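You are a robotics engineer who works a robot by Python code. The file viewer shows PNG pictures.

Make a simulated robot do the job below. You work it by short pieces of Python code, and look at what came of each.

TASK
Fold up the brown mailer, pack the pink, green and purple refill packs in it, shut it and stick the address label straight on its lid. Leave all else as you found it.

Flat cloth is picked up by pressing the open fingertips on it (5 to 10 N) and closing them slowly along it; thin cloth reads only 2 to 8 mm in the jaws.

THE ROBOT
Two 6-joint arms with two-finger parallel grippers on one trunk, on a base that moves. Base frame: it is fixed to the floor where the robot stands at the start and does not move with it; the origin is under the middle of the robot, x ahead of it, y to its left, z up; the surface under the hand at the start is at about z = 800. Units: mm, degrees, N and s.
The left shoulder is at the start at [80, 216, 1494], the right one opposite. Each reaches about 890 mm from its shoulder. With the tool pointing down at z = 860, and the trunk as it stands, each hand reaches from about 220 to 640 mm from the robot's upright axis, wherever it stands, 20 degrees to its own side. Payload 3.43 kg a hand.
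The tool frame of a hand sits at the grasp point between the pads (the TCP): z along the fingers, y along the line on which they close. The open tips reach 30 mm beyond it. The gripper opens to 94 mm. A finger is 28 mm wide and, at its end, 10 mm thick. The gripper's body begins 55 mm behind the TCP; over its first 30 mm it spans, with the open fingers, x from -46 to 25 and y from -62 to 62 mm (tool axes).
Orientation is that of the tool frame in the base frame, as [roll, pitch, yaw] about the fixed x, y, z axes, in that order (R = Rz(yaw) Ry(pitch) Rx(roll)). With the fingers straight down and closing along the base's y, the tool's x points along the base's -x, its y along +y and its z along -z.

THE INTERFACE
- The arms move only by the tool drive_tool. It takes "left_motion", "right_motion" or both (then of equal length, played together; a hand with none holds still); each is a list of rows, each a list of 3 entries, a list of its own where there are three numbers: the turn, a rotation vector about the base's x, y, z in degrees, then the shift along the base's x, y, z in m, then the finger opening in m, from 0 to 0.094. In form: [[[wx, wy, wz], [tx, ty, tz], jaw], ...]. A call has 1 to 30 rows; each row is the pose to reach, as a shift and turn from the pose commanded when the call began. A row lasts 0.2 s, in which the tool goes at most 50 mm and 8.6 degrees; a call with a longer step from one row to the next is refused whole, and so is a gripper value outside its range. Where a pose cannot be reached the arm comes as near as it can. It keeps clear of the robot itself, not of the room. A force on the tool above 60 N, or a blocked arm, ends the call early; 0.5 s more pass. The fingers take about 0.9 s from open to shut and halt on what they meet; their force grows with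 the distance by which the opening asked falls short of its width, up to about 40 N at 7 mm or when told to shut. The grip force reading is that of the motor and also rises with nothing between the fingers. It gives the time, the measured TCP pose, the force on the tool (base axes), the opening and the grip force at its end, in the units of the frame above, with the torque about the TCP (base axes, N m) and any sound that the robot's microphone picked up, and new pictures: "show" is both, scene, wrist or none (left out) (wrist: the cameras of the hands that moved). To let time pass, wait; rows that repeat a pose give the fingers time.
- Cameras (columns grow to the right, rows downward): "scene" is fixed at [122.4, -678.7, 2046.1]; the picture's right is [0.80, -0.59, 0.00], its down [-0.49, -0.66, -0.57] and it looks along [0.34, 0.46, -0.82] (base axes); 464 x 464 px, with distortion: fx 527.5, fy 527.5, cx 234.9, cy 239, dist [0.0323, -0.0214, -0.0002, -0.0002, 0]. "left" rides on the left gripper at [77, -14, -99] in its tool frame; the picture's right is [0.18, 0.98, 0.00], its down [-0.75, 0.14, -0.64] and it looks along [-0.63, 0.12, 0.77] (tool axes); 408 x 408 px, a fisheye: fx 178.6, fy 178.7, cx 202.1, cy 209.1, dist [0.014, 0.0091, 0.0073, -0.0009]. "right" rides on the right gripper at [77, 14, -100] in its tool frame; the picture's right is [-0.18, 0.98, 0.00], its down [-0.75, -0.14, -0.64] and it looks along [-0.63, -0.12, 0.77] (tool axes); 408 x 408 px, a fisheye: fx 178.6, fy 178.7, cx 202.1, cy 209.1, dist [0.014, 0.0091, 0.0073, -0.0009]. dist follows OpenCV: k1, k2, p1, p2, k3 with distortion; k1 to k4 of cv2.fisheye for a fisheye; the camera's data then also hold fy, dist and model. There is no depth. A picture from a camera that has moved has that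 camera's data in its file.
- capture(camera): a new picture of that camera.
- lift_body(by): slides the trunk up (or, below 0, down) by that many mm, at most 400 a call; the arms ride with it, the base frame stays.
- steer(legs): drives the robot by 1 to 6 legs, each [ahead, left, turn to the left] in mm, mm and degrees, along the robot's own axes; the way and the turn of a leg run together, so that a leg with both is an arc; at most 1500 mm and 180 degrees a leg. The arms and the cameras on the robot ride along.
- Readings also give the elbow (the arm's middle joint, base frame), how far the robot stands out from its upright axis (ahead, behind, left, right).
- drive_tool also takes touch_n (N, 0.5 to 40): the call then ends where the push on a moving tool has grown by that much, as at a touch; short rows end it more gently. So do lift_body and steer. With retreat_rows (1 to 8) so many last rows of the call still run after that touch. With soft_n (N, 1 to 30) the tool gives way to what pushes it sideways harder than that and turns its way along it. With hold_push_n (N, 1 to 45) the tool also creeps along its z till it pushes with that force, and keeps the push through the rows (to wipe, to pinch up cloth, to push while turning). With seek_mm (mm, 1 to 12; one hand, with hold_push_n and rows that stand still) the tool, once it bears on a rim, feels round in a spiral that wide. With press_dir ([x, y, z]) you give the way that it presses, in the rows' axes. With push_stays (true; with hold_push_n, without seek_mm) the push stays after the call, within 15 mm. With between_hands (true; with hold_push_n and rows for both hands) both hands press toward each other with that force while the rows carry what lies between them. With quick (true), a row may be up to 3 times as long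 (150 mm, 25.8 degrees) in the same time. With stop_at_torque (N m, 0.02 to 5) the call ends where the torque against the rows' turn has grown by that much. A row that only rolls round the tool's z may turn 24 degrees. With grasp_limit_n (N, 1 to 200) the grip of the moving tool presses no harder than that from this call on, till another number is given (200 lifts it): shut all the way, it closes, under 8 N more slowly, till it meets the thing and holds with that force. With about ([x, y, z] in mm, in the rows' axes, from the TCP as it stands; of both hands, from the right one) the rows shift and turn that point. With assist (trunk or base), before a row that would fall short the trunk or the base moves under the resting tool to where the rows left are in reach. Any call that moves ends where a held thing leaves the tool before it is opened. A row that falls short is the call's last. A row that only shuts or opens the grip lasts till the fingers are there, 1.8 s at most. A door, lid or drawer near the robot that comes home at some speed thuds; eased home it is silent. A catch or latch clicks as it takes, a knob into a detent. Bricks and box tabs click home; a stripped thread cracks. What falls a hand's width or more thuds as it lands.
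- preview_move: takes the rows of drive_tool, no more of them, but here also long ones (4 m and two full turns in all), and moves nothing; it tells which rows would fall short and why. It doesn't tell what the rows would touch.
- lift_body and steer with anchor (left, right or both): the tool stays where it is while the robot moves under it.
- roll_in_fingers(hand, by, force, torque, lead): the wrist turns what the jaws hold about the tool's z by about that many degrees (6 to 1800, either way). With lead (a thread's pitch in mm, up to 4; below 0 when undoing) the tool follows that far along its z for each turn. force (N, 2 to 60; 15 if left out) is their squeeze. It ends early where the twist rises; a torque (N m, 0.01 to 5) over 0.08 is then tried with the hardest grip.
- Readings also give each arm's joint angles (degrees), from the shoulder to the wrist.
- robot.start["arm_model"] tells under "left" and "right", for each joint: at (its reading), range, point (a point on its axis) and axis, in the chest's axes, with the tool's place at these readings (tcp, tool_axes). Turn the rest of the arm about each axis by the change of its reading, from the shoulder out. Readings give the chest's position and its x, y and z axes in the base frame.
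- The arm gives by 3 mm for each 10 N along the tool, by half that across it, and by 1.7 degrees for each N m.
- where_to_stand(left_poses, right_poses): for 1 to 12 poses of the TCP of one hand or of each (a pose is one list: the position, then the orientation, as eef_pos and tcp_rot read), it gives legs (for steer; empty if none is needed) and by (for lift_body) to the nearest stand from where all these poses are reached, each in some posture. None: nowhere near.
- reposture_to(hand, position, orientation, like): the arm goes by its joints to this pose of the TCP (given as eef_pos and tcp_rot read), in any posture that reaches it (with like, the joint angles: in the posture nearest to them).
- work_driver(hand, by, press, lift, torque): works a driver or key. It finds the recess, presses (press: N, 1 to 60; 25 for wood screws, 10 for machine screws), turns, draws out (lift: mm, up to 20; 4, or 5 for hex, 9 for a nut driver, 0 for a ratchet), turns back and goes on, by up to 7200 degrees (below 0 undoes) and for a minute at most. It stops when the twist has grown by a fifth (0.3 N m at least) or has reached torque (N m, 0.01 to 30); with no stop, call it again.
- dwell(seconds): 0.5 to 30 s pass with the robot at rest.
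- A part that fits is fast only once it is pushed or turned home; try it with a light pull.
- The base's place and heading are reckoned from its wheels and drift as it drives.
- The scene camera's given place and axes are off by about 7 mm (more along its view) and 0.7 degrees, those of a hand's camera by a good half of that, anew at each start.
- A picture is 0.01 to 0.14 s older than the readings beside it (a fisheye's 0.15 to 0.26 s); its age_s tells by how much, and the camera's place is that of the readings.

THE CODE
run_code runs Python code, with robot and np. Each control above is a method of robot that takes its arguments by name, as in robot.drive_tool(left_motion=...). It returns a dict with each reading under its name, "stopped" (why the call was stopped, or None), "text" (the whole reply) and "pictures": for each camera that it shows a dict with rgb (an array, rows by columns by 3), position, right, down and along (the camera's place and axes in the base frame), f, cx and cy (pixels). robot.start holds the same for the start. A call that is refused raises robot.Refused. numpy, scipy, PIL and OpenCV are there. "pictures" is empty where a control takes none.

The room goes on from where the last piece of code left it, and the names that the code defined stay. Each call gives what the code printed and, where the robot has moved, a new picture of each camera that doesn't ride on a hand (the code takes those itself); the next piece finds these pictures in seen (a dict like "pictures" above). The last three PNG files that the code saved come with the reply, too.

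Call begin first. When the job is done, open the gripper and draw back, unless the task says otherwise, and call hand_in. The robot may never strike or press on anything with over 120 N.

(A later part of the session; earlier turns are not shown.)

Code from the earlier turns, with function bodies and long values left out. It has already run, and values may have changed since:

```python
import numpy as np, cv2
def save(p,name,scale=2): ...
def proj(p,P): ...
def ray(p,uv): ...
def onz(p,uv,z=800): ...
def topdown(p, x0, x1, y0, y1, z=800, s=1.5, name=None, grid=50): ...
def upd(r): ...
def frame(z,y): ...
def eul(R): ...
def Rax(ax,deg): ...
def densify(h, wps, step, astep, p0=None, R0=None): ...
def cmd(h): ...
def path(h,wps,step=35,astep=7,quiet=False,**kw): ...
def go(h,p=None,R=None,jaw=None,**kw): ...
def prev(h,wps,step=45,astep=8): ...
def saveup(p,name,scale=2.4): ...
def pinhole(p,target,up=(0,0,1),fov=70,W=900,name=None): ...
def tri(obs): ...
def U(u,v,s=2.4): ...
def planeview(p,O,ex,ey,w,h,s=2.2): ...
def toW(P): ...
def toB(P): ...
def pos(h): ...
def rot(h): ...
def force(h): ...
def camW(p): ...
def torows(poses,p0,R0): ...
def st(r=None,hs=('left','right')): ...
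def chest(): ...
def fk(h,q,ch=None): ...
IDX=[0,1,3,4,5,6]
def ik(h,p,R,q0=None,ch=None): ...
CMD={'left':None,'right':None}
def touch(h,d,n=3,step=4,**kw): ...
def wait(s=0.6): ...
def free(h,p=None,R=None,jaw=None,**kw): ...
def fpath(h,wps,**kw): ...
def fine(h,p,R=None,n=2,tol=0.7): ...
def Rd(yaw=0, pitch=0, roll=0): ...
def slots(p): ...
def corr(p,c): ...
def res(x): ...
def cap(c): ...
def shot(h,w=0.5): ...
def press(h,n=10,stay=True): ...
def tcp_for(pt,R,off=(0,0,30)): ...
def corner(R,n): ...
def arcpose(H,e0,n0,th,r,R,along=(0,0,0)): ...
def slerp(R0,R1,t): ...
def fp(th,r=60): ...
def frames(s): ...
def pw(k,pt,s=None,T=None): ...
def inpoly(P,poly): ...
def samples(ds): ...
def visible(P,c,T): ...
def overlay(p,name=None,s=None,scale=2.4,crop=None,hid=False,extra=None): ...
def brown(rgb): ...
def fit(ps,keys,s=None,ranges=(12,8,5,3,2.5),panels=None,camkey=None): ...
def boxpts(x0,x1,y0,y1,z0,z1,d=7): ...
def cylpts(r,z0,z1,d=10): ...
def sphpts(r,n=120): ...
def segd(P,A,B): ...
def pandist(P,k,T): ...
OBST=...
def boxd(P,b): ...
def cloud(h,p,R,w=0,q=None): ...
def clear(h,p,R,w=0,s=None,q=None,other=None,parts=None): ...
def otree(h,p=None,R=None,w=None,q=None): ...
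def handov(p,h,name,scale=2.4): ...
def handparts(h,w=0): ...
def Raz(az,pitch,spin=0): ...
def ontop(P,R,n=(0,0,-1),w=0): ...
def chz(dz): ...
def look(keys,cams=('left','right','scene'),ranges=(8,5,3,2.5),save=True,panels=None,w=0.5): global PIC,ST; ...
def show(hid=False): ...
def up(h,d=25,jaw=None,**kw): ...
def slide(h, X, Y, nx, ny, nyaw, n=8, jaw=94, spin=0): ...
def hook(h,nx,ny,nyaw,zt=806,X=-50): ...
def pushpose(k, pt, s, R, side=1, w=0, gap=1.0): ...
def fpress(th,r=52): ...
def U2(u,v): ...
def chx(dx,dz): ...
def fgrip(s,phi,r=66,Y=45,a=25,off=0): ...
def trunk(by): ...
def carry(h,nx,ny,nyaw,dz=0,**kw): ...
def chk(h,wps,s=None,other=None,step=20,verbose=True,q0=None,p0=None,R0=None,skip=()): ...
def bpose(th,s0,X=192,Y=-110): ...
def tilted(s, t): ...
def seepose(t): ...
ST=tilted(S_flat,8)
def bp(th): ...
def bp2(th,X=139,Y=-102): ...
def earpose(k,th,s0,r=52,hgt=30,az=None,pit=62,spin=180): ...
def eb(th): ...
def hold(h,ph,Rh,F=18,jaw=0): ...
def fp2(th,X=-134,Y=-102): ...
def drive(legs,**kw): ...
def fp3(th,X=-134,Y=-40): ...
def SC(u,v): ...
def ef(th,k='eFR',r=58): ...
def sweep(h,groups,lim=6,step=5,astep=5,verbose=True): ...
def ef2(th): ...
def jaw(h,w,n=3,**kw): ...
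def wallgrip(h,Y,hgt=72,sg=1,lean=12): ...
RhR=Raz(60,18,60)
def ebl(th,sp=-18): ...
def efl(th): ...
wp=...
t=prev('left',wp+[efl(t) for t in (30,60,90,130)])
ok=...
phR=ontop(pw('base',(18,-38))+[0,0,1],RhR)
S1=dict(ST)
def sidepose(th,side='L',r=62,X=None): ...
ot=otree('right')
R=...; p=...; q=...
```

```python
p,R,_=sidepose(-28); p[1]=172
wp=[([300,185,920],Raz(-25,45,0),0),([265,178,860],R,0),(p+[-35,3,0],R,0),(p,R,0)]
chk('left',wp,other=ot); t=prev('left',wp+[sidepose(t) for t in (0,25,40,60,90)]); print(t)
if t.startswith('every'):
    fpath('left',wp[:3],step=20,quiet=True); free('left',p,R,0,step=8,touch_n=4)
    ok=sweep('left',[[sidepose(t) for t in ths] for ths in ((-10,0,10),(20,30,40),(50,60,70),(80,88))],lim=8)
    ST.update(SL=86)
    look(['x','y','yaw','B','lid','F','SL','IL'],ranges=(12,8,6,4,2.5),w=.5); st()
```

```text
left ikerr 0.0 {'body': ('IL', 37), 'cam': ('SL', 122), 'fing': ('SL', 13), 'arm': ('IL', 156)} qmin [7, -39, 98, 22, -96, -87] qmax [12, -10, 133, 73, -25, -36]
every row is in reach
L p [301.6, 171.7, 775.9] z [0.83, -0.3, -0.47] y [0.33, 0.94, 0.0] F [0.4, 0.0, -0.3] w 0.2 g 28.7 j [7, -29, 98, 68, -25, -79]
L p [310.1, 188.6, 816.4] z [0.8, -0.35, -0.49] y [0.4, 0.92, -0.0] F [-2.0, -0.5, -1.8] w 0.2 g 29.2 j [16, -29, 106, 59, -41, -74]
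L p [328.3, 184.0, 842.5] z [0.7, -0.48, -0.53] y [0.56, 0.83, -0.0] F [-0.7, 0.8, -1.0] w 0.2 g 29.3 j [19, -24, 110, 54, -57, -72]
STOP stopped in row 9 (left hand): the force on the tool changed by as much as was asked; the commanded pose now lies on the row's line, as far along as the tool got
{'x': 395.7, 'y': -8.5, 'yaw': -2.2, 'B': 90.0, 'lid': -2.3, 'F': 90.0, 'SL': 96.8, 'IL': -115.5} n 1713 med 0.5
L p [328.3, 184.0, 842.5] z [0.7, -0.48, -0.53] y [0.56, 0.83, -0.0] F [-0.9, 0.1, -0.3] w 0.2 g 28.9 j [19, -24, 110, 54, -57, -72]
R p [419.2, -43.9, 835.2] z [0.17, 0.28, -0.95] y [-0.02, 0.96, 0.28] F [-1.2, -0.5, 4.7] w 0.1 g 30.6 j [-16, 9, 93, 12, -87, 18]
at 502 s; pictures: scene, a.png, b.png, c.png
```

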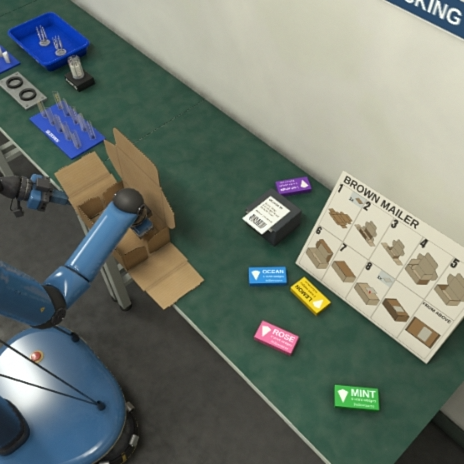

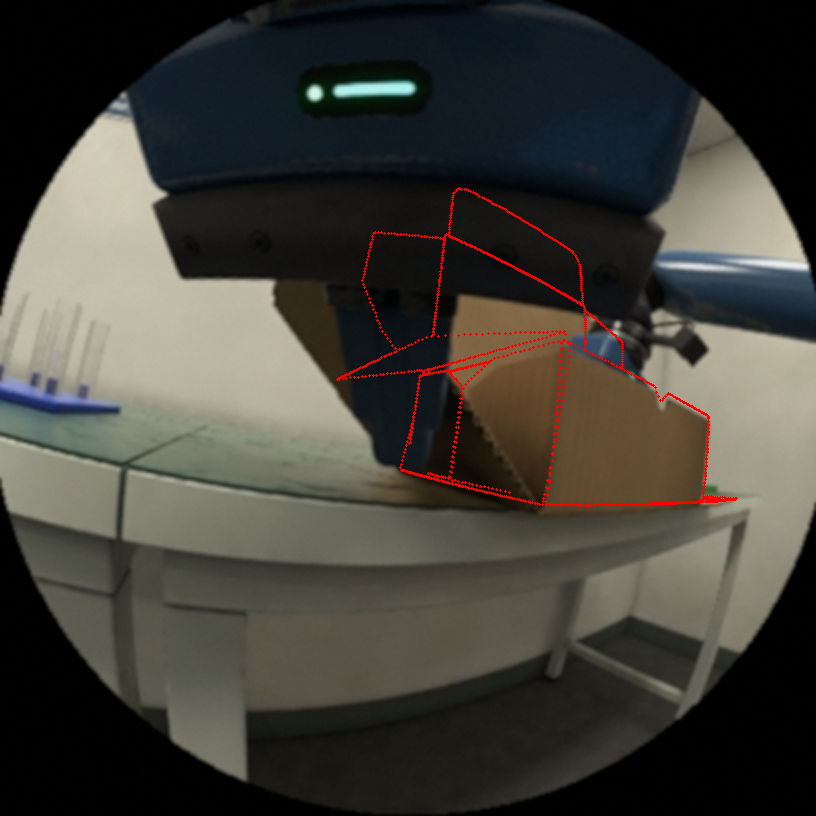

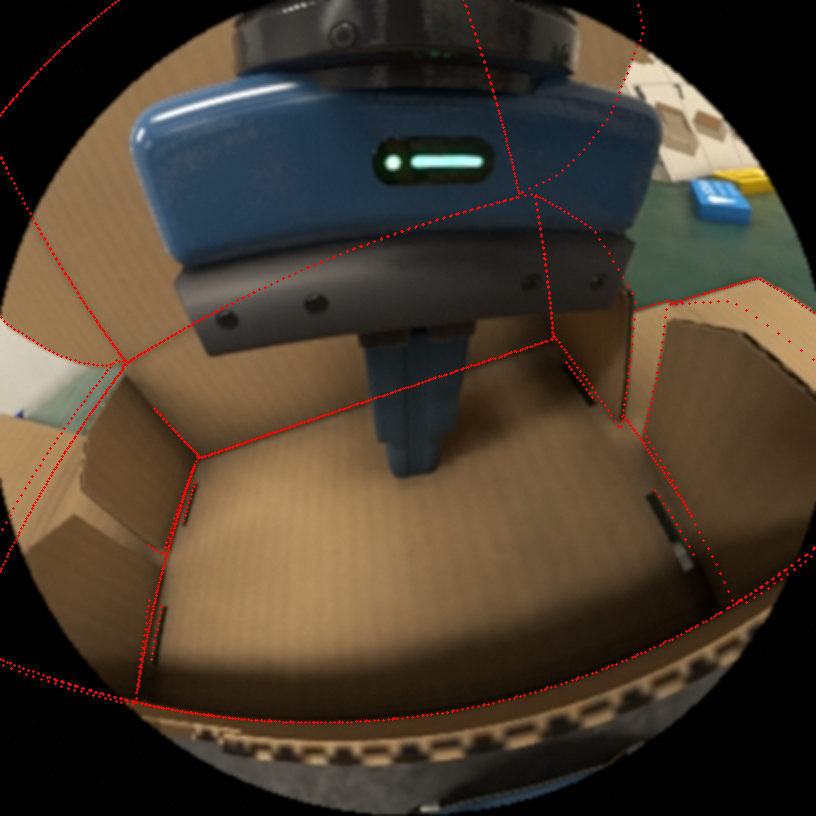

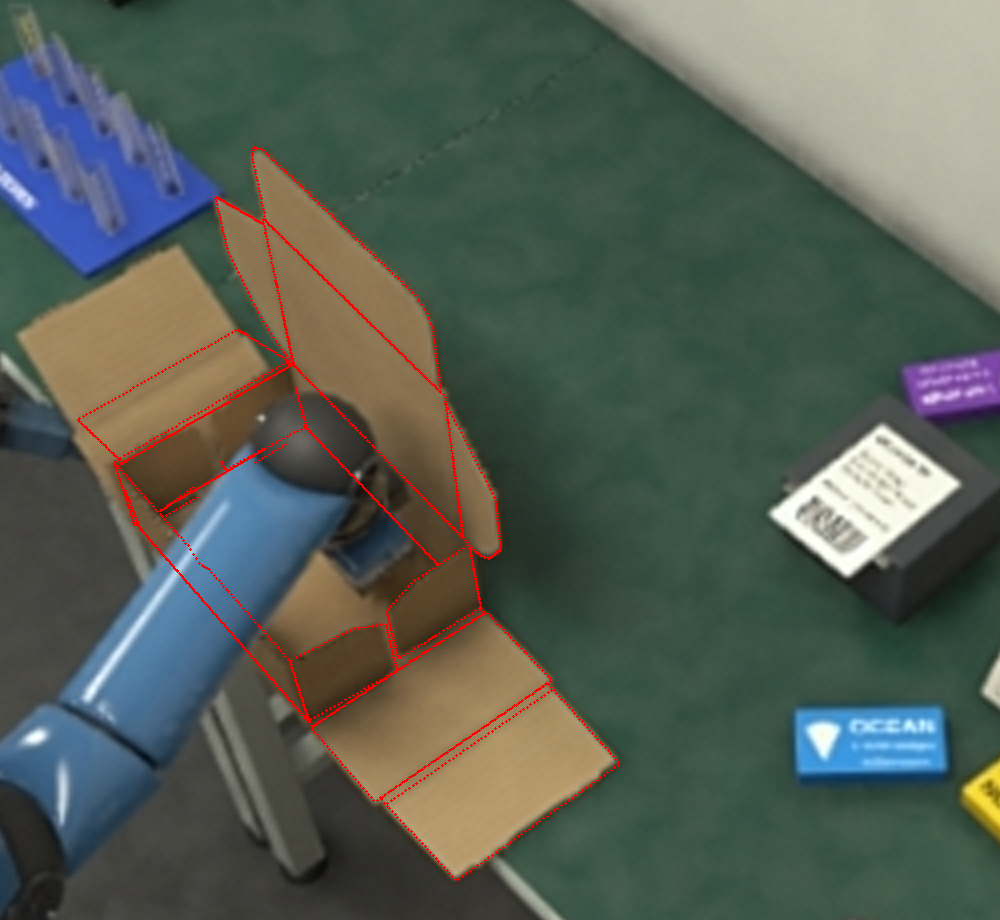

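```python
ST.update(SL=45,IL=0,rL=0)
def repress(h,F=20):
    CMD[h]=(pos(h),rot(h))
    for i in range(5):
        f=force(h)[2]
        if f>F-2.5: break
        go(h,CMD[h][0]+[0,0,-min(4.5,(F-f)*0.24)],step=2,quiet=True); wait(.5)
    st(hs=(h,))
repress('right',22)
look(['x','y','yaw','B','lid','F','SL','IL'],ranges=(12,8,6,4,2.5),w=.5,save=False)
S1=dict(ST,IL=0,rL=0)
def sidepose(th,side='L',r=60,X=-50):
    sg=1 if side=='L' else -1; s=dict(S1); s['S'+side]=th
    R=Raz(-sg*np.interp(th,[0,40,90],[20,36,58])+s['yaw'],np.interp(th,[0,40,90],[62,60,50]),0)
    return (pushpose('S'+side,(X,sg*(116+r)),s,R),R,0)
print(sidepose(42)[0],pos('left'),clear('left',pos('left'),rot('left')))
CMD['left']=None
ok=sweep('left',[[sidepose(t) for t in ths] for ths in ((45,52,60),(70,80),(88,))],lim=8)
if ok: ST.update(SL=86)
look(['x','y','yaw','B','lid','F','SL','IL'],ranges=(12,8,6,4,2.5),w=.5); st()
```

```text
R p [420.7, -44.8, 834.6] z [0.17, 0.28, -0.94] y [-0.02, 0.96, 0.28] F [-2.6, 1.2, 19.8] w 0.1 g 31.5 j [-16, 9, 92, 13, -87, 17]
{'x': 396.6, 'y': -8.8, 'yaw': -2.3, 'B': 90.2, 'lid': -2.3, 'F': 89.9, 'SL': 36.9, 'IL': 6.7} n 1739 med 0.48
[334.57860606 182.94124567 846.52049486] [326.11975033 184.75929867 842.1       ] {'body': ('IL', 23), 'cam': ('table', 114), 'fing': ('SL', 0)}
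L p [337.8, 171.4, 860.2] z [0.57, -0.6, -0.56] y [0.73, 0.69, 0.0] F [-1.9, 0.8, -2.4] w 0.2 g 28.8 j [19, -18, 110, 52, -72, -74]
L p [340.6, 152.5, 870.1] z [0.45, -0.65, -0.61] y [0.82, 0.57, 0.01] F [-0.3, 2.2, -0.9] w 0.2 g 29.0 j [15, -14, 111, 49, -79, -73]
L p [343.5, 144.0, 871.7] z [0.4, -0.66, -0.64] y [0.86, 0.51, 0.0] F [-1.0, 1.6, -2.0] w 0.2 g 29.4 j [13, -12, 110, 48, -82, -72]
{'x': 397.0, 'y': -8.4, 'yaw': -2.6, 'B': 89.2, 'lid': -1.0, 'F': 90.1, 'SL': 95.4, 'IL': -18.8} n 1836 med 0.51
L p [343.5, 144.0, 871.7] z [0.4, -0.66, -0.64] y [0.86, 0.51, 0.0] F [0.3, 2.5, -1.0] w 0.2 g 28.6 j [13, -12, 110, 48, -82, -72]
R p [421.1, -44.8, 834.6] z [0.17, 0.28, -0.94] y [-0.02, 0.96, 0.28] F [-1.8, 0.1, 19.3] w 0.1 g 31.3 j [-16, 9, 92, 13, -87, 17]
at 512 s; pictures: scene, a.png, b.png, c.png
```

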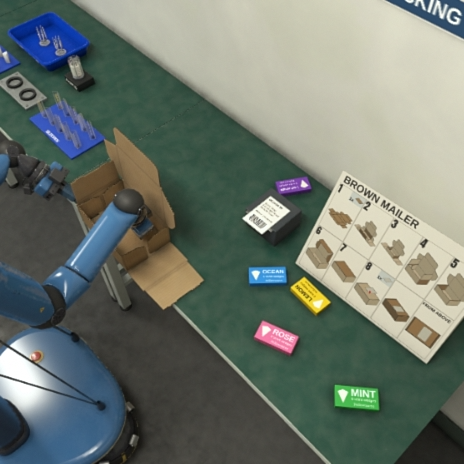

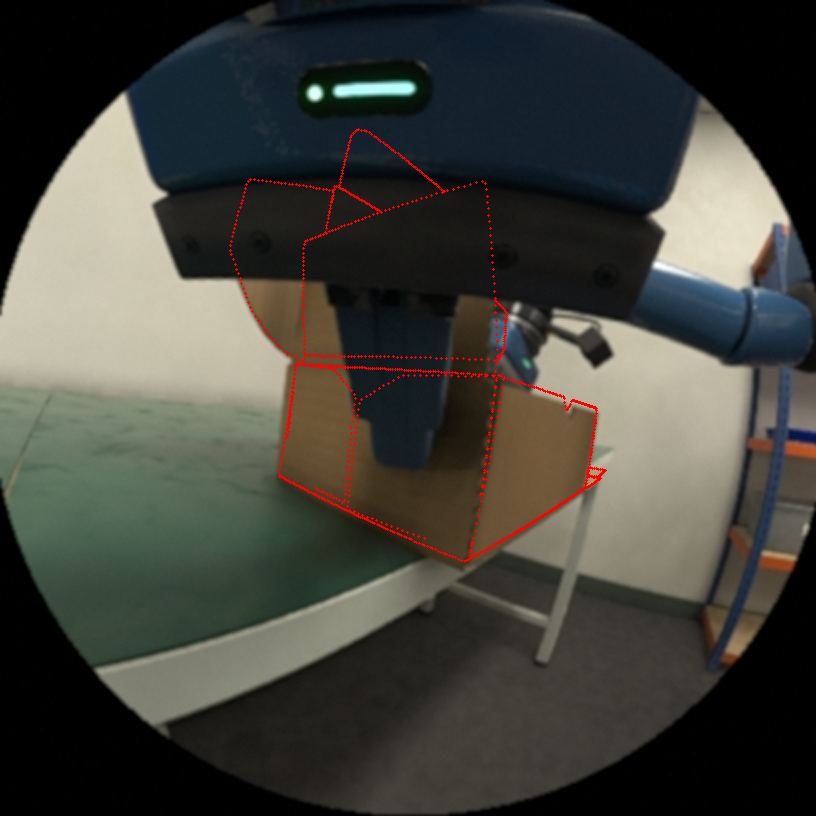

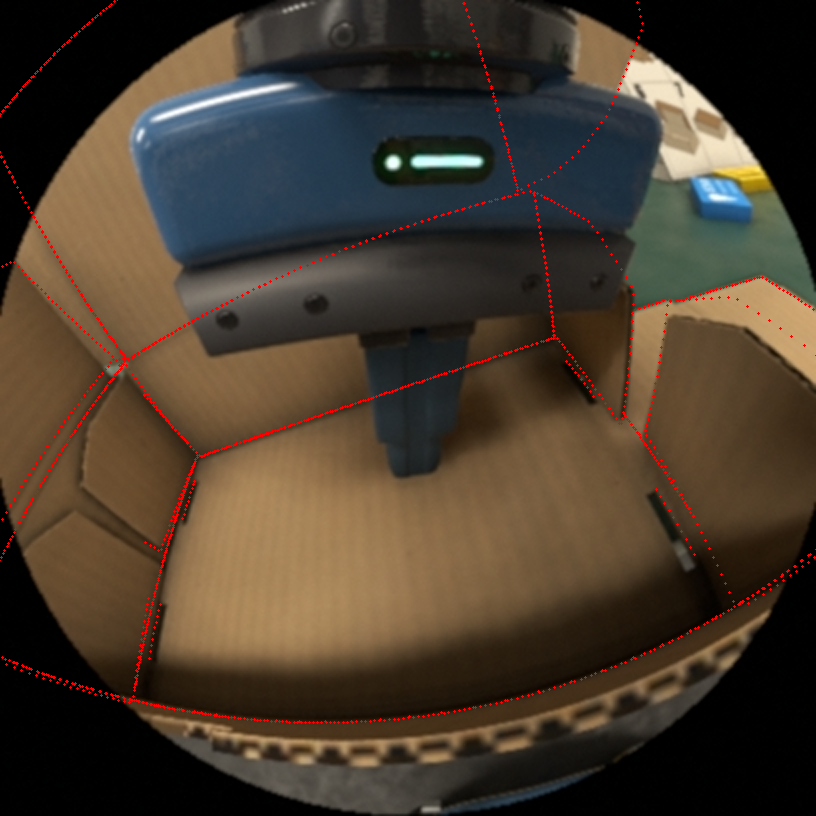

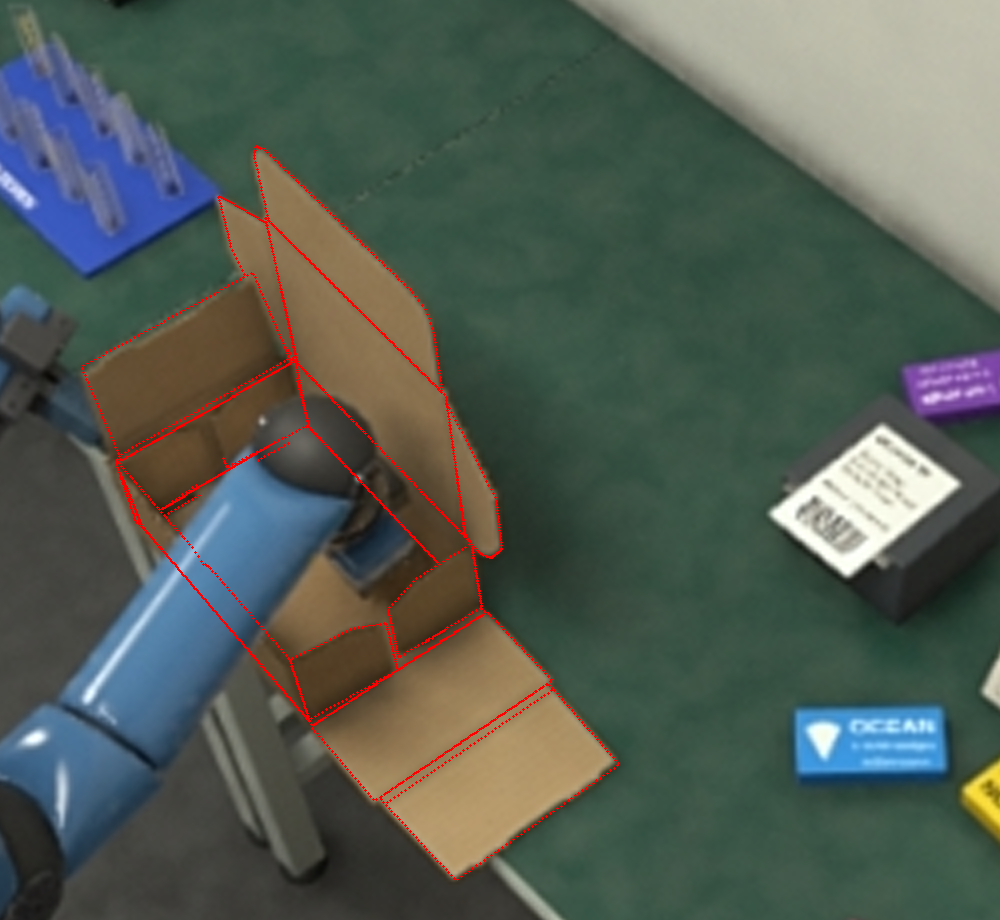

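```python
ST.update(SL=86,IL=0)
sweep('left',[[sidepose(93)]],lim=5)
path('left',[sidepose(t) for t in (80,65,50,42)],step=8,quiet=True)
p0,R0=cmd('left'); path('left',[(p0+[-30,35,10],R0,0),([320,260,940],Raz(-40,35,0),0)],step=15,quiet=True)
ST.update(SL=60); look(['x','y','yaw','B','lid','F','SL'],ranges=(12,8,6,4,2.5),w=.5)
S1=dict(ST)
def Rroll(side,lean,pitch=6):
    sg=1 if side=='L' else -1; return Rax([0,0,1],S1['yaw'])@Rd(0,pitch,-sg*lean)
def rollarc(side,phi,w=60,r=56,lean=25,S=90,X=-4):
    sg=1 if side=='L' else -1; s=dict(S1); s['S'+side]=S; s['r'+side]=phi/2; s['I'+side]=phi/2
    R=Rroll(side,lean); T=frames(s); n=T['I'+side][:3,2]
    c=np.array([[sx*14,-sg*(w/2+k),30] for sx in (-1,1) for k in (0,10)],float)@R.T; d=c@n; ww=np.exp((d-d.max())/1.5); ww/=ww.sum(); off=ww@c; off+=n*(d.max()-off@n)
    return (pw('I'+side,(X,sg*(200+r)),T=T)-n-off,R,w),s
def rollout(side,Yo,zin,w,lean,X=-4):
    # outer pad tip at box |Y|=Yo, inner pad tip at height zin
    sg=1 if side=='L' else -1; R=Rroll(side,lean)
    P=pw('base',(X,sg*Yo),S1)-R@[0,sg*w/2,30]; P[2]=zin-(R@[0,-sg*w/2,30])[2]
    return (P,R,w)
def tips(side,p,R,w):
    sg=1 if side=='L' else -1; T=frames(S1)['base']; o=[(T[:3,:3].T@(p+R@[0,k*sg*w/2,30]-T[:3,3]))[1:]+[0,801] for k in (-1,1)]; return np.round(o).tolist()
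ot=otree('right')
for dz in (-140,-60):
  q=None
  for S_,phi in ((55,0),(90,0),(90,30),(90,60),(90,72)):
    (p,R,w),s=rollarc('L',phi,S=S_); q,e=ik('left',p,R,q,chx(-88,dz)); print(dz,phi,np.round(p),tips('L',p,R,w),np.round(q[IDX]),round(e,1),clear('left',p,R,w,s=s,other=ot) if dz==-60 else '')
  for zin,lean,phi in ((880,25,90),(860,15,112),(838,0,132)):
    p,R,w=rollout('L',121,zin,60,lean); q,e=ik('left',p,R,q,chx(-88,dz)); print(dz,phi,np.round(p),tips('L',p,R,w),np.round(q[IDX]),round(e,1),clear('left',p,R,w,s=dict(S1,SL=90,rL=phi/2,IL=phi/2),other=ot) if dz==-60 else '')
```

```text
L p [345.4, 141.8, 871.0] z [0.39, -0.66, -0.64] y [0.86, 0.51, 0.01] F [1.3, 1.4, -0.5] w 0.2 g 28.8 j [13, -12, 110, 48, -82, -72]
STOP stopped in row 2 (left hand): the force on the tool changed by as much as was asked; the commanded pose now lies on the row's line, as far along as the tool got
{'x': 397.3, 'y': -9.5, 'yaw': -2.3, 'B': 89.9, 'lid': -2.1, 'F': 90.0, 'SL': 58.3} n 1809 med 0.47
-140 0 [399. 237. 927.] [[206.0, 910.0], [261.0, 885.0]] [  16.   10.  106.   29. -115.   -4.] 0.5 
-140 0 [404. 157. 954.] [[127.0, 937.0], [181.0, 912.0]] [   4.   11.  110.   28. -115.    8.] 0.0 
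-140 30 [407. 127. 948.] [[97.0, 931.0], [151.0, 906.0]] [  -0.   11.  109.   27. -112.   11.] 0.0 
-140 60 [407. 101. 929.] [[71.0, 912.0], [126.0, 887.0]] [  -4.   10.  107.   26. -108.   13.] 0.0 
-140 72 [407.  93. 919.] [[63.0, 903.0], [117.0, 877.0]] [  -5.    9.  106.   26. -106.   13.] 0.0 
-140 90 [395.  97. 894.] [[67.0, 878.0], [121.0, 852.0]] [  -5.    6.  105.   25. -102.   11.] 0.0 
-140 112 [394.  90. 881.] [[63.0, 858.0], [121.0, 842.0]] [ -11.    7.  104.   14. -102.   13.] 0.0 
-140 132 [394.  82. 868.] [[61.0, 836.0], [121.0, 836.0]] [ -19.    9.  101.   -2. -104.   16.] 0.0 
-60 0 [399. 237. 927.] [[206.0, 910.0], [261.0, 885.0]] [  16.    8.   95.   26. -103.  -11.] 0.0 {'body': ('IL', 59), 'cam': ('IL', 87), 'fing': ('IL', 0)}
-60 0 [404. 157. 954.] [[127.0, 937.0], [181.0, 912.0]] [   4.    7.  100.   26. -102.    2.] 0.0 {'body': ('WL', 50), 'cam': ('IL', 91), 'fing': ('IL', 1)}
-60 30 [407. 127. 948.] [[97.0, 931.0], [151.0, 906.0]] [  -0.    7.   99.   25. -100.    5.] 0.0 {'body': ('WL', 36), 'cam': ('IL', 101), 'fing': ('IL', 1)}
-60 60 [407. 101. 929.] [[71.0, 912.0], [126.0, 887.0]] [ -4.   7.  96.  25. -95.   7.] 0.0 {'body': ('WL', 31), 'cam': ('IL', 110), 'fing': ('IL', 1)}
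-60 72 [407.  93. 919.] [[63.0, 903.0], [117.0, 877.0]] [ -5.   7.  94.  25. -93.   7.] 0.0 {'body': ('WL', 30), 'cam': ('IL', 104), 'fing': ('SL', 0)}
-60 90 [395.  97. 894.] [[67.0, 878.0], [121.0, 852.0]] [ -5.   5.  92.  25. -90.   5.] 0.0 {'body': ('WL', 41), 'cam': ('IL', 85), 'fing': ('IL', 0)}
-60 112 [394.  90. 881.] [[63.0, 858.0], [121.0, 842.0]] [-11.   5.  92.  14. -89.  10.] 0.0 {'body': ('WL', 41), 'cam': ('IL', 73), 'fing': ('IL', 0)}
-60 132 [394.  82. 868.] [[61.0, 836.0], [121.0, 836.0]] [-19.   7.  88.  -2. -89.  17.] 0.0 {'body': ('hand', 29), 'cam': ('rL', 65), 'fing': ('IL', 0)}
at 517 s; pictures: scene, a.png, b.png, c.png
```

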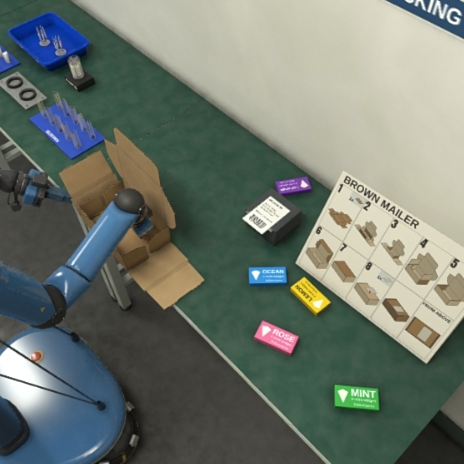

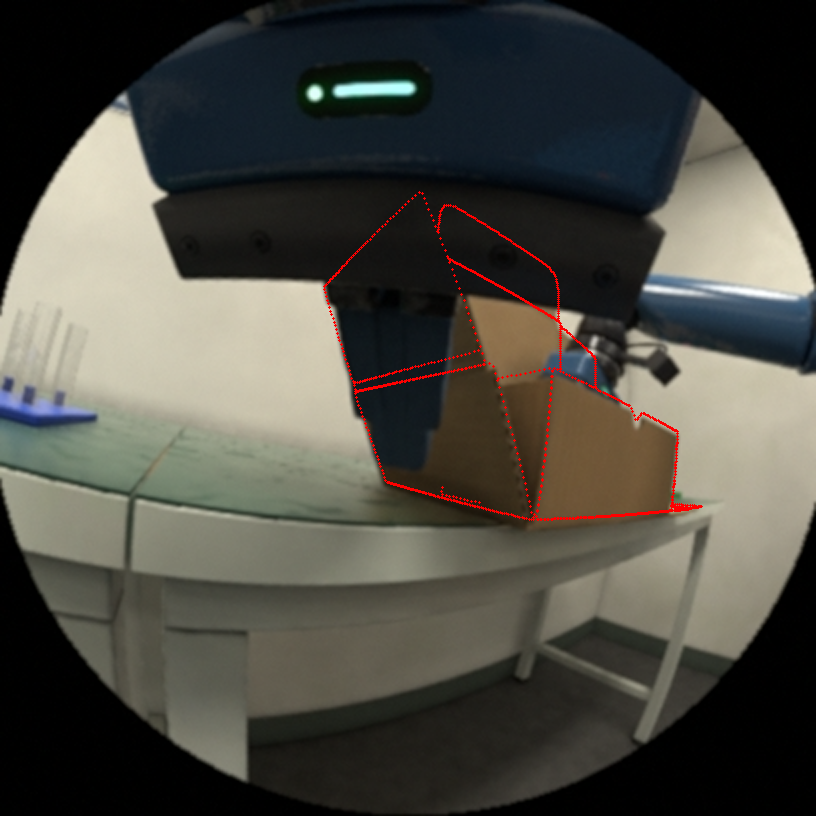

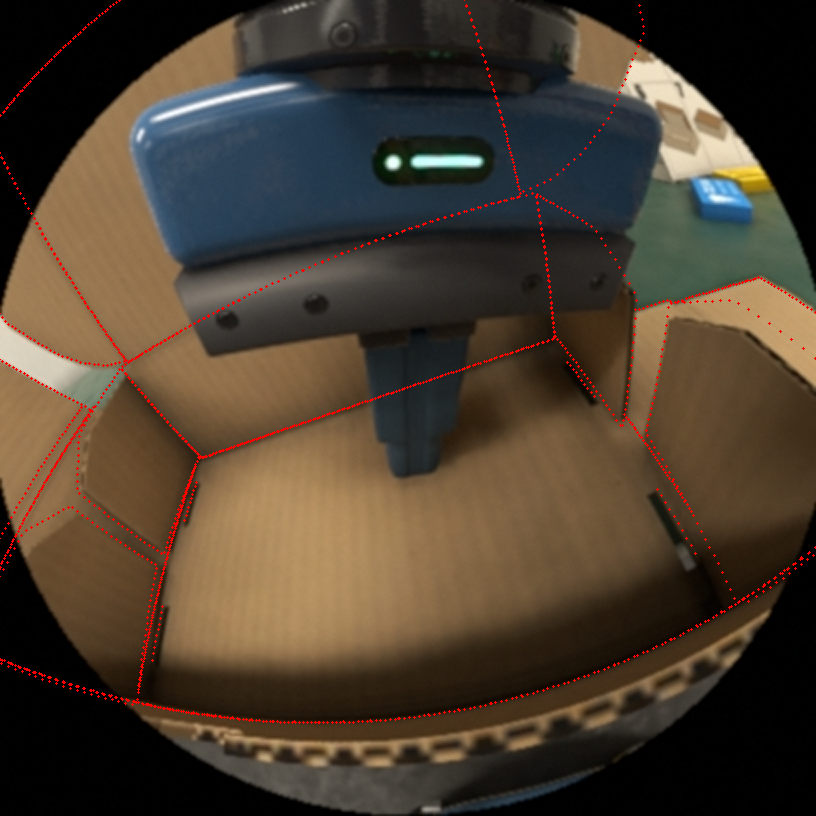

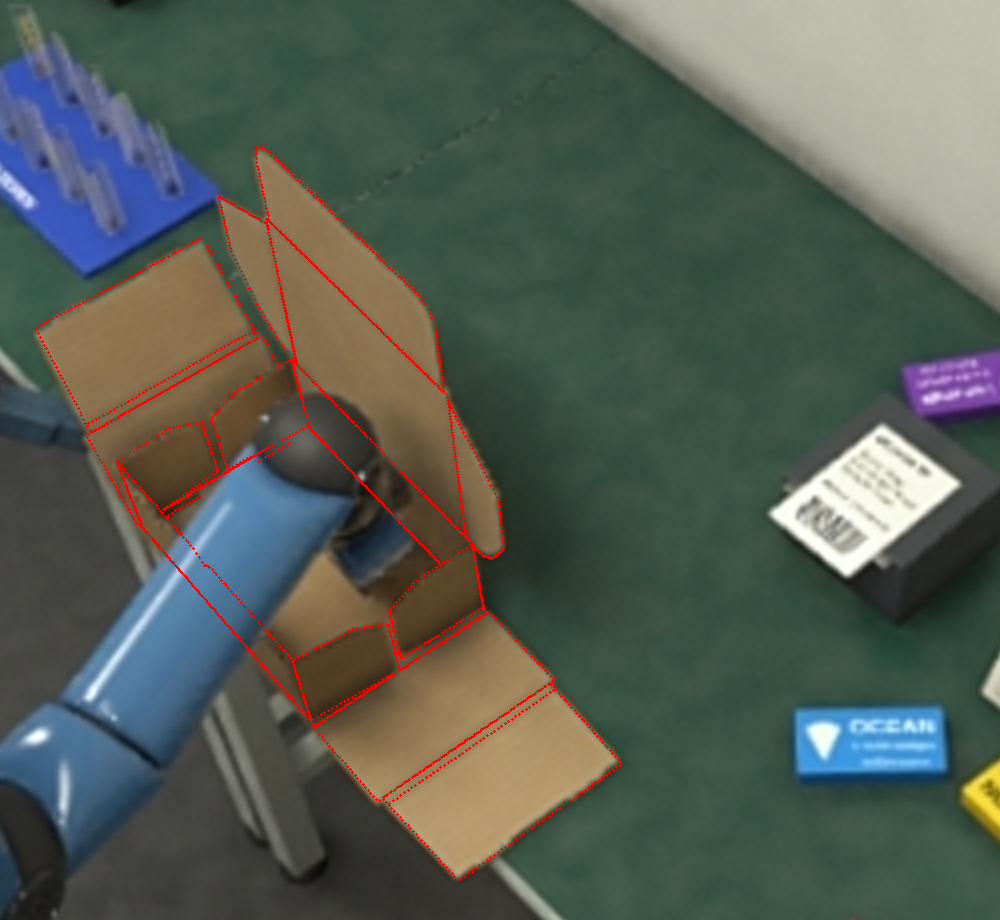

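```python
st()
up('right',12,quiet=True); trunk(75); hold('right',pos('right')*[1,1,0]+[0,0,835],rot('right'),20)
def fixX(pose,X=-4):
    p,R,w=pose; T=frames(S1)['base']; ex=T[:3,0]; tip=p+R@[0,0,30]; return (p+ex*(X-(tip-T[:3,3])@ex),R,w)
def ra(side,phi,S=90,**k): return fixX(rollarc(side,phi,S=S,**k)[0])
p,R,w=ra('L',0,45)
wp=[(p+[-30,25,30],R,60),(p,R,60)]
chk('left',wp,other=otree('right')); t=prev('left',wp+[ra('L',0),ra('L',60)]); print(t)
if t.startswith('every'):
    fpath('left',wp,step=15,quiet=True)
    ok=sweep('left',[[ra('L',0,S) for S in (55,65,75,85)],[ra('L',0),ra('L',10),ra('L',20)],[ra('L',f) for f in (30,40,50)],[ra('L',60)]],lim=8)
    ST.update(SL=90,rL=30,IL=30)
    look(['x','y','yaw','rL','IL'],ranges=(8,6,4,2.5),w=.5); st()
```

```text
L p [325.7, 192.6, 850.8] z [0.66, -0.55, -0.51] y [0.64, 0.77, -0.01] F [-0.3, 0.2, 0.4] w 0.2 g 29.1 j [24, -22, 109, 58, -67, -78]
R p [421.6, -44.5, 834.6] z [0.17, 0.28, -0.94] y [-0.02, 0.96, 0.28] F [-2.6, 1.2, 4.9] w 0.1 g 30.7 j [-16, 9, 92, 13, -87, 18]
L p [325.3, 193.1, 850.3] z [0.66, -0.55, -0.51] y [0.64, 0.77, -0.0] F [-0.1, 0.1, 0.6] w 0.2 g 28.5 j [24, -18, 93, 63, -60, -90]
R p [420.4, -45.4, 844.6] z [0.17, 0.28, -0.95] y [-0.01, 0.96, 0.28] F [0.2, 1.2, 0.6] w 0.1 g 31.3 j [-16, 9, 81, 13, -76, 15]
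chest [ -90.   -0. 1428.]
R p [422.2, -44.4, 832.9] z [0.17, 0.28, -0.94] y [-0.02, 0.96, 0.28] F [-1.9, -1.4, 18.1] w 0.1 g 30.8 j [-16, 10, 78, 14, -74, 14]
left ikerr 0.0 {'body': ('IL', 32), 'cam': ('IL', 87), 'fing': ('SL', 7), 'arm': ('IL', 138)} qmin [18, -17, 90, 26, -109, -76] qmax [24, 10, 105, 55, -63, -14]
every row is in reach
L p [400.6, 169.7, 953.1] z [0.09, -0.42, -0.9] y [0.04, 0.91, -0.42] F [0.5, -0.9, 0.6] w 59.9 g 0.0 j [6, 7, 101, 26, -104, 0]
L p [400.3, 137.3, 950.7] z [0.09, -0.42, -0.9] y [0.04, 0.91, -0.42] F [0.1, 1.5, -0.7] w 59.8 g 0.1 j [1, 7, 101, 26, -102, 4]
L p [399.1, 109.1, 935.1] z [0.09, -0.42, -0.9] y [0.04, 0.91, -0.42] F [0.9, 2.6, 0.2] w 59.8 g 0.0 j [-3, 6, 99, 25, -98, 7]
L p [398.6, 102.6, 926.8] z [0.09, -0.42, -0.9] y [0.04, 0.91, -0.42] F [0.2, 2.4, 1.0] w 59.6 g 0.0 j [-4, 6, 98, 25, -96, 7]
{'x': 397.8, 'y': -8.6, 'yaw': -2.5, 'rL': 4.6, 'IL': 57.5} n 2041 med 0.51
L p [398.6, 102.7, 926.8] z [0.09, -0.42, -0.9] y [0.04, 0.91, -0.42] F [0.8, 2.5, 0.6] w 59.6 g 0.0 j [-4, 6, 98, 25, -96, 7]
R p [422.4, -44.3, 832.9] z [0.17, 0.28, -0.94] y [-0.02, 0.96, 0.28] F [-3.0, -1.2, 18.0] w 0.1 g 31.4 j [-16, 10, 78, 14, -74, 14]
at 542 s; pictures: scene, a.png, b.png, c.png
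```

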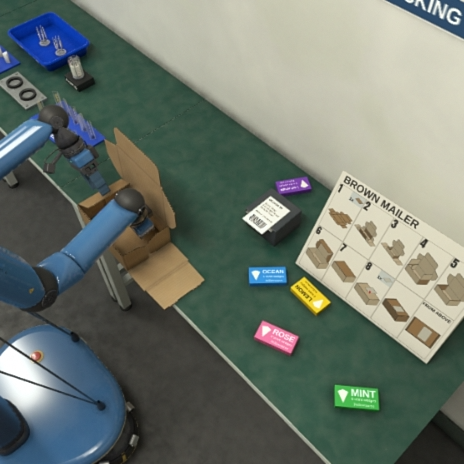

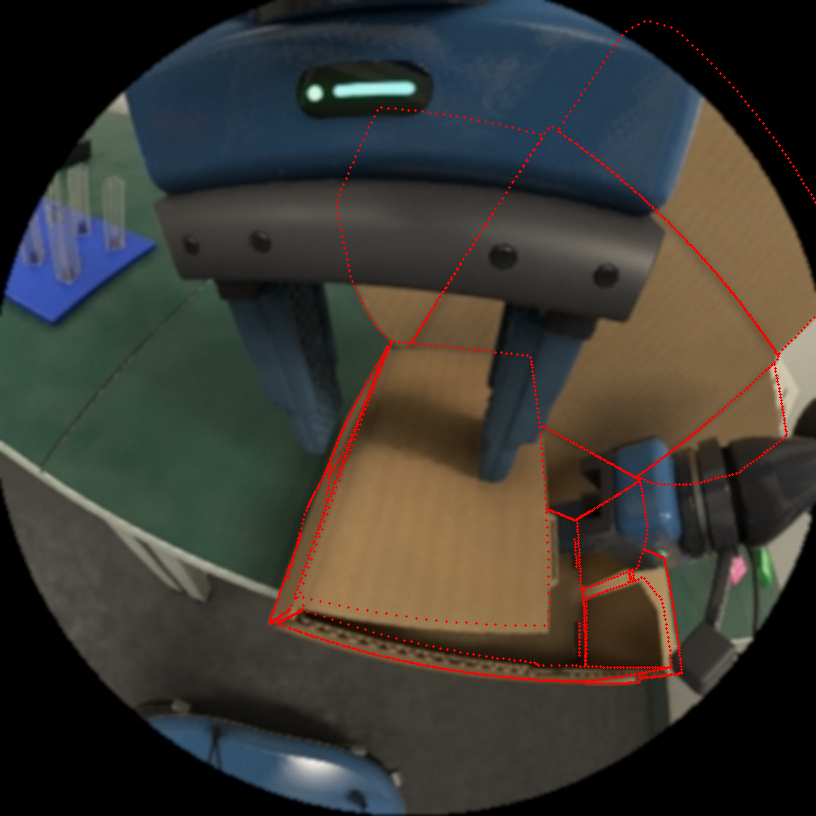

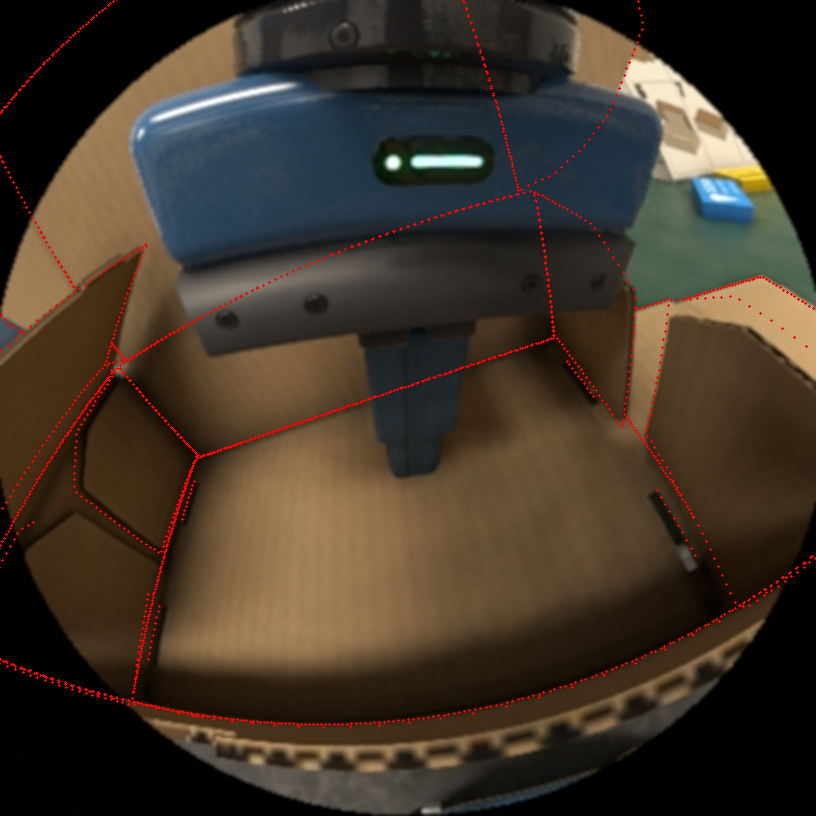

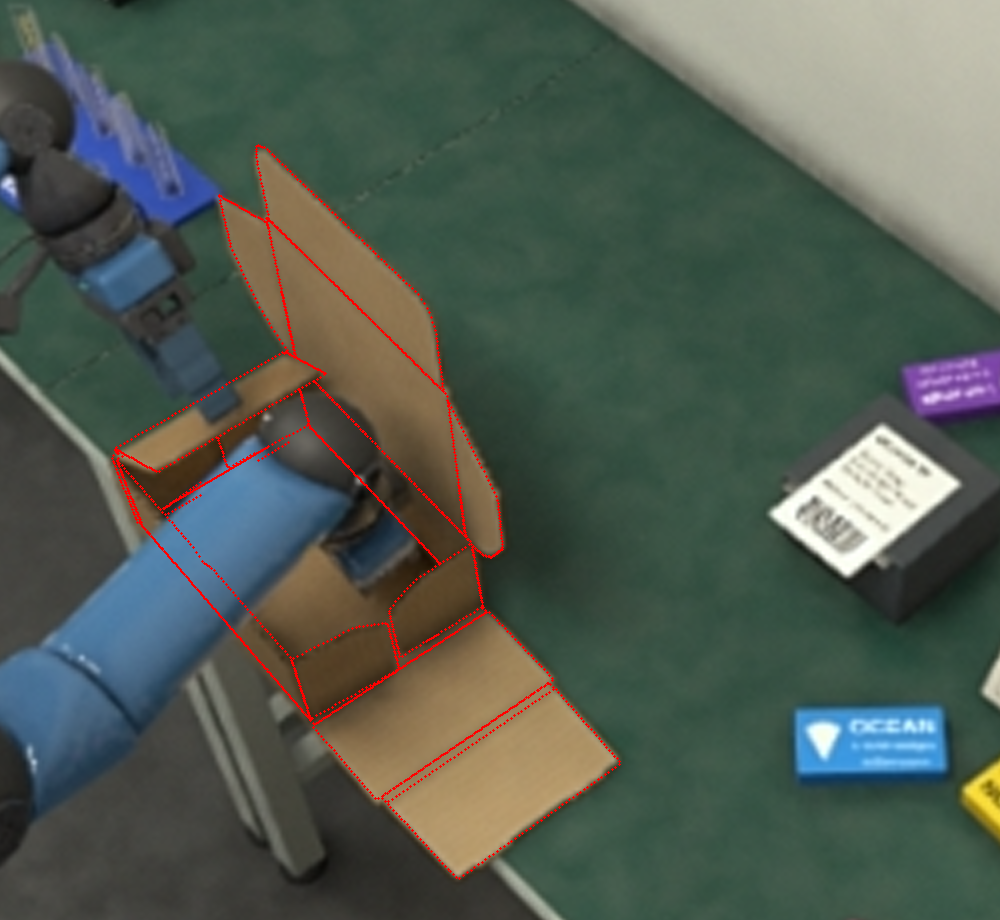

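```python
def ro(side,zin,lean,Yo=121,w=60): return fixX(rollout(side,Yo,zin,w,lean))
ok=sweep('left',[[ro('L',903,25,122),ro('L',892,25)],[ro('L',882,25),ro('L',872,22)],[ro('L',860,15)],[ro('L',850,8)]],lim=8,step=4,astep=2.5)
ST.update(SL=90,rL=60,IL=60)
look(['x','y','yaw','rL','IL'],ranges=(8,6,4,2.5),w=.5); st(); print(tips('L',pos('left'),rot('left'),60))
```

```text
L p [397.9, 97.9, 905.4] z [0.09, -0.43, -0.9] y [0.04, 0.9, -0.42] F [-0.4, -0.3, 3.1] w 60.1 g 0.8 j [-4, 6, 95, 25, -92, 6]
L p [396.5, 95.3, 888.4] z [0.09, -0.38, -0.92] y [0.03, 0.93, -0.38] F [-0.7, -0.6, 1.8] w 60.1 g 0.4 j [-6, 6, 92, 22, -90, 7]
L p [397.5, 90.7, 882.3] z [0.1, -0.27, -0.96] y [0.04, 0.96, -0.27] F [0.2, -0.9, 1.6] w 59.9 g 0.9 j [-10, 6, 92, 14, -89, 10]
L p [397.6, 86.9, 875.1] z [0.1, -0.14, -0.98] y [0.04, 0.99, -0.14] F [-1.7, -1.2, 1.3] w 59.8 g 0.1 j [-14, 7, 91, 7, -90, 13]
{'x': 396.6, 'y': -9.4, 'yaw': -1.9, 'rL': 21.6, 'IL': 100.6} n 1575 med 0.45
L p [397.8, 87.0, 875.1] z [0.1, -0.15, -0.98] y [0.04, 0.99, -0.14] F [-1.2, -0.8, 0.9] w 59.8 g 0.2 j [-14, 7, 91, 7, -90, 13]
R p [422.4, -44.3, 833.0] z [0.17, 0.28, -0.94] y [-0.02, 0.96, 0.28] F [-1.7, -0.9, 17.8] w 0.1 g 31.3 j [-16, 10, 78, 14, -74, 14]
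[[62.0, 848.0], [122.0, 839.0]]
at 550 s; pictures: scene, a.png, b.png, c.png
```

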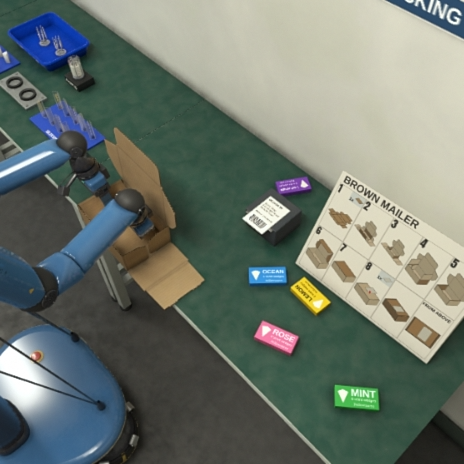

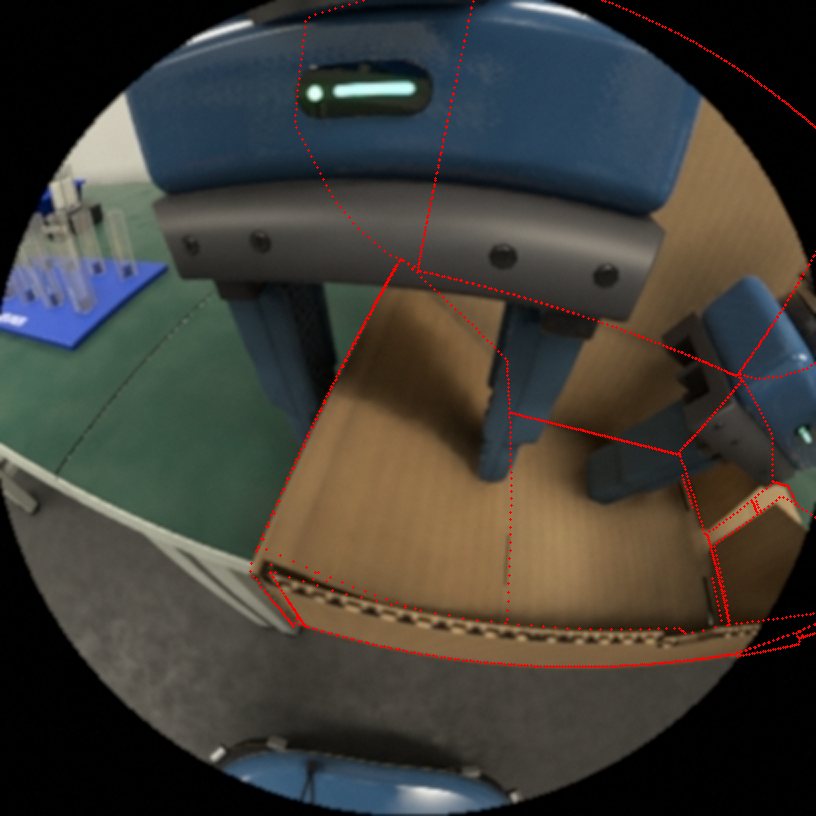

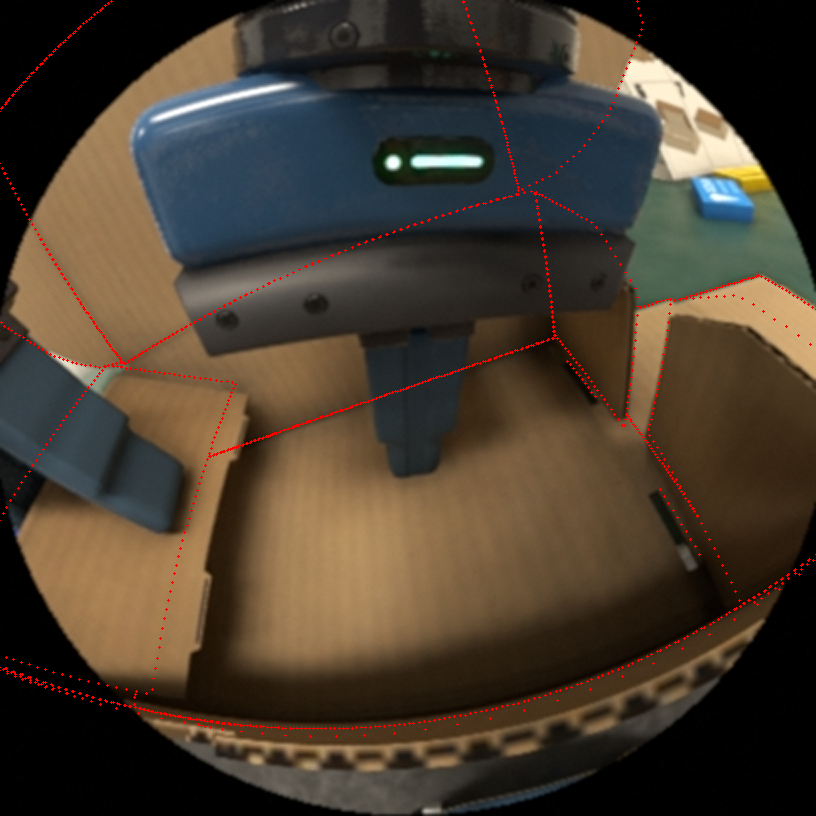

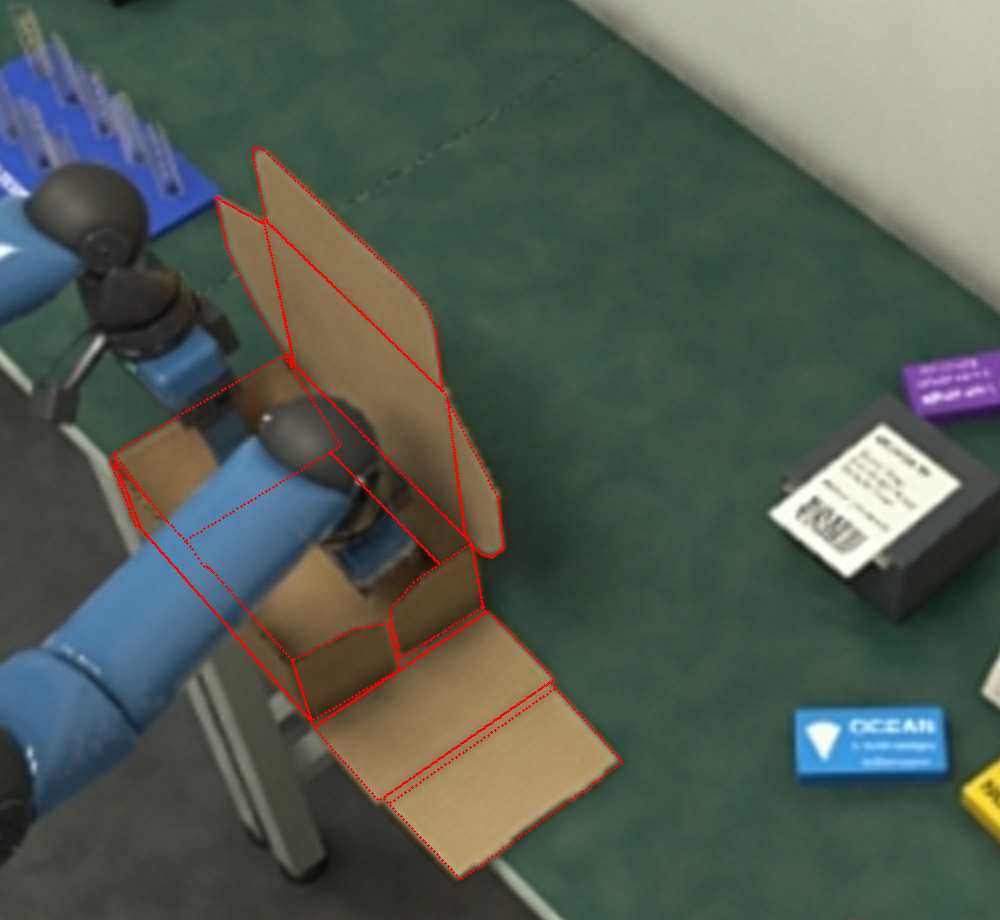

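```python
def rollclose(h,side,steps):
    for zin,lean,Yo,w in steps:
        p,R,w=ro(side,zin,lean,Yo,w)
        r=path(h,[(p,R,w),(p,R,w),(p,R,w)],step=4,astep=2.5,quiet=True,touch_n=10); st(hs=(h,))
        if r['stopped']: return False
    return True
ok=rollclose('left','L',[(843,3,121,54),(838,0,121,46),(833,0,121,38),(829,0,120.5,30),(826,0,120,23)])
ST.update(rL=80,IL=88)
look(None,w=.5); st()
```

```text
L p [397.6, 86.6, 872.7] z [0.11, -0.06, -0.99] y [0.04, 1.0, -0.06] F [1.0, -0.8, 2.2] w 54.1 g 0.2 j [-17, 7, 90, 2, -90, 15]
L p [396.6, 88.2, 867.8] z [0.11, -0.01, -0.99] y [0.04, 1.0, -0.01] F [0.3, -1.5, 1.2] w 46.2 g 1.2 j [-18, 8, 88, -1, -90, 16]
L p [396.8, 92.8, 861.4] z [0.1, -0.01, -0.99] y [0.04, 1.0, -0.0] F [-0.8, -1.8, 1.1] w 35.8 g 0.7 j [-17, 8, 88, -1, -90, 15]
L p [396.6, 96.4, 858.2] z [0.1, -0.01, -0.99] y [0.04, 1.0, -0.0] F [0.0, -0.5, 0.4] w 30.4 g 1.6 j [-17, 8, 87, -1, -89, 14]
L p [397.4, 97.4, 858.0] z [0.11, -0.02, -0.99] y [0.04, 1.0, -0.02] F [-0.5, -1.4, 6.3] w 24.8 g 10.8 j [-16, 7, 87, -1, -89, 14]
L p [397.4, 97.4, 858.0] z [0.11, -0.02, -0.99] y [0.04, 1.0, -0.02] F [0.5, -1.5, 7.1] w 24.8 g 10.2 j [-16, 7, 87, -1, -89, 14]
R p [422.4, -44.3, 833.0] z [0.18, 0.28, -0.94] y [-0.02, 0.96, 0.28] F [-1.8, -0.3, 16.7] w 0.1 g 31.0 j [-16, 10, 78, 14, -74, 14]
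at 556 s; pictures: scene, a.png, b.png, c.png
```

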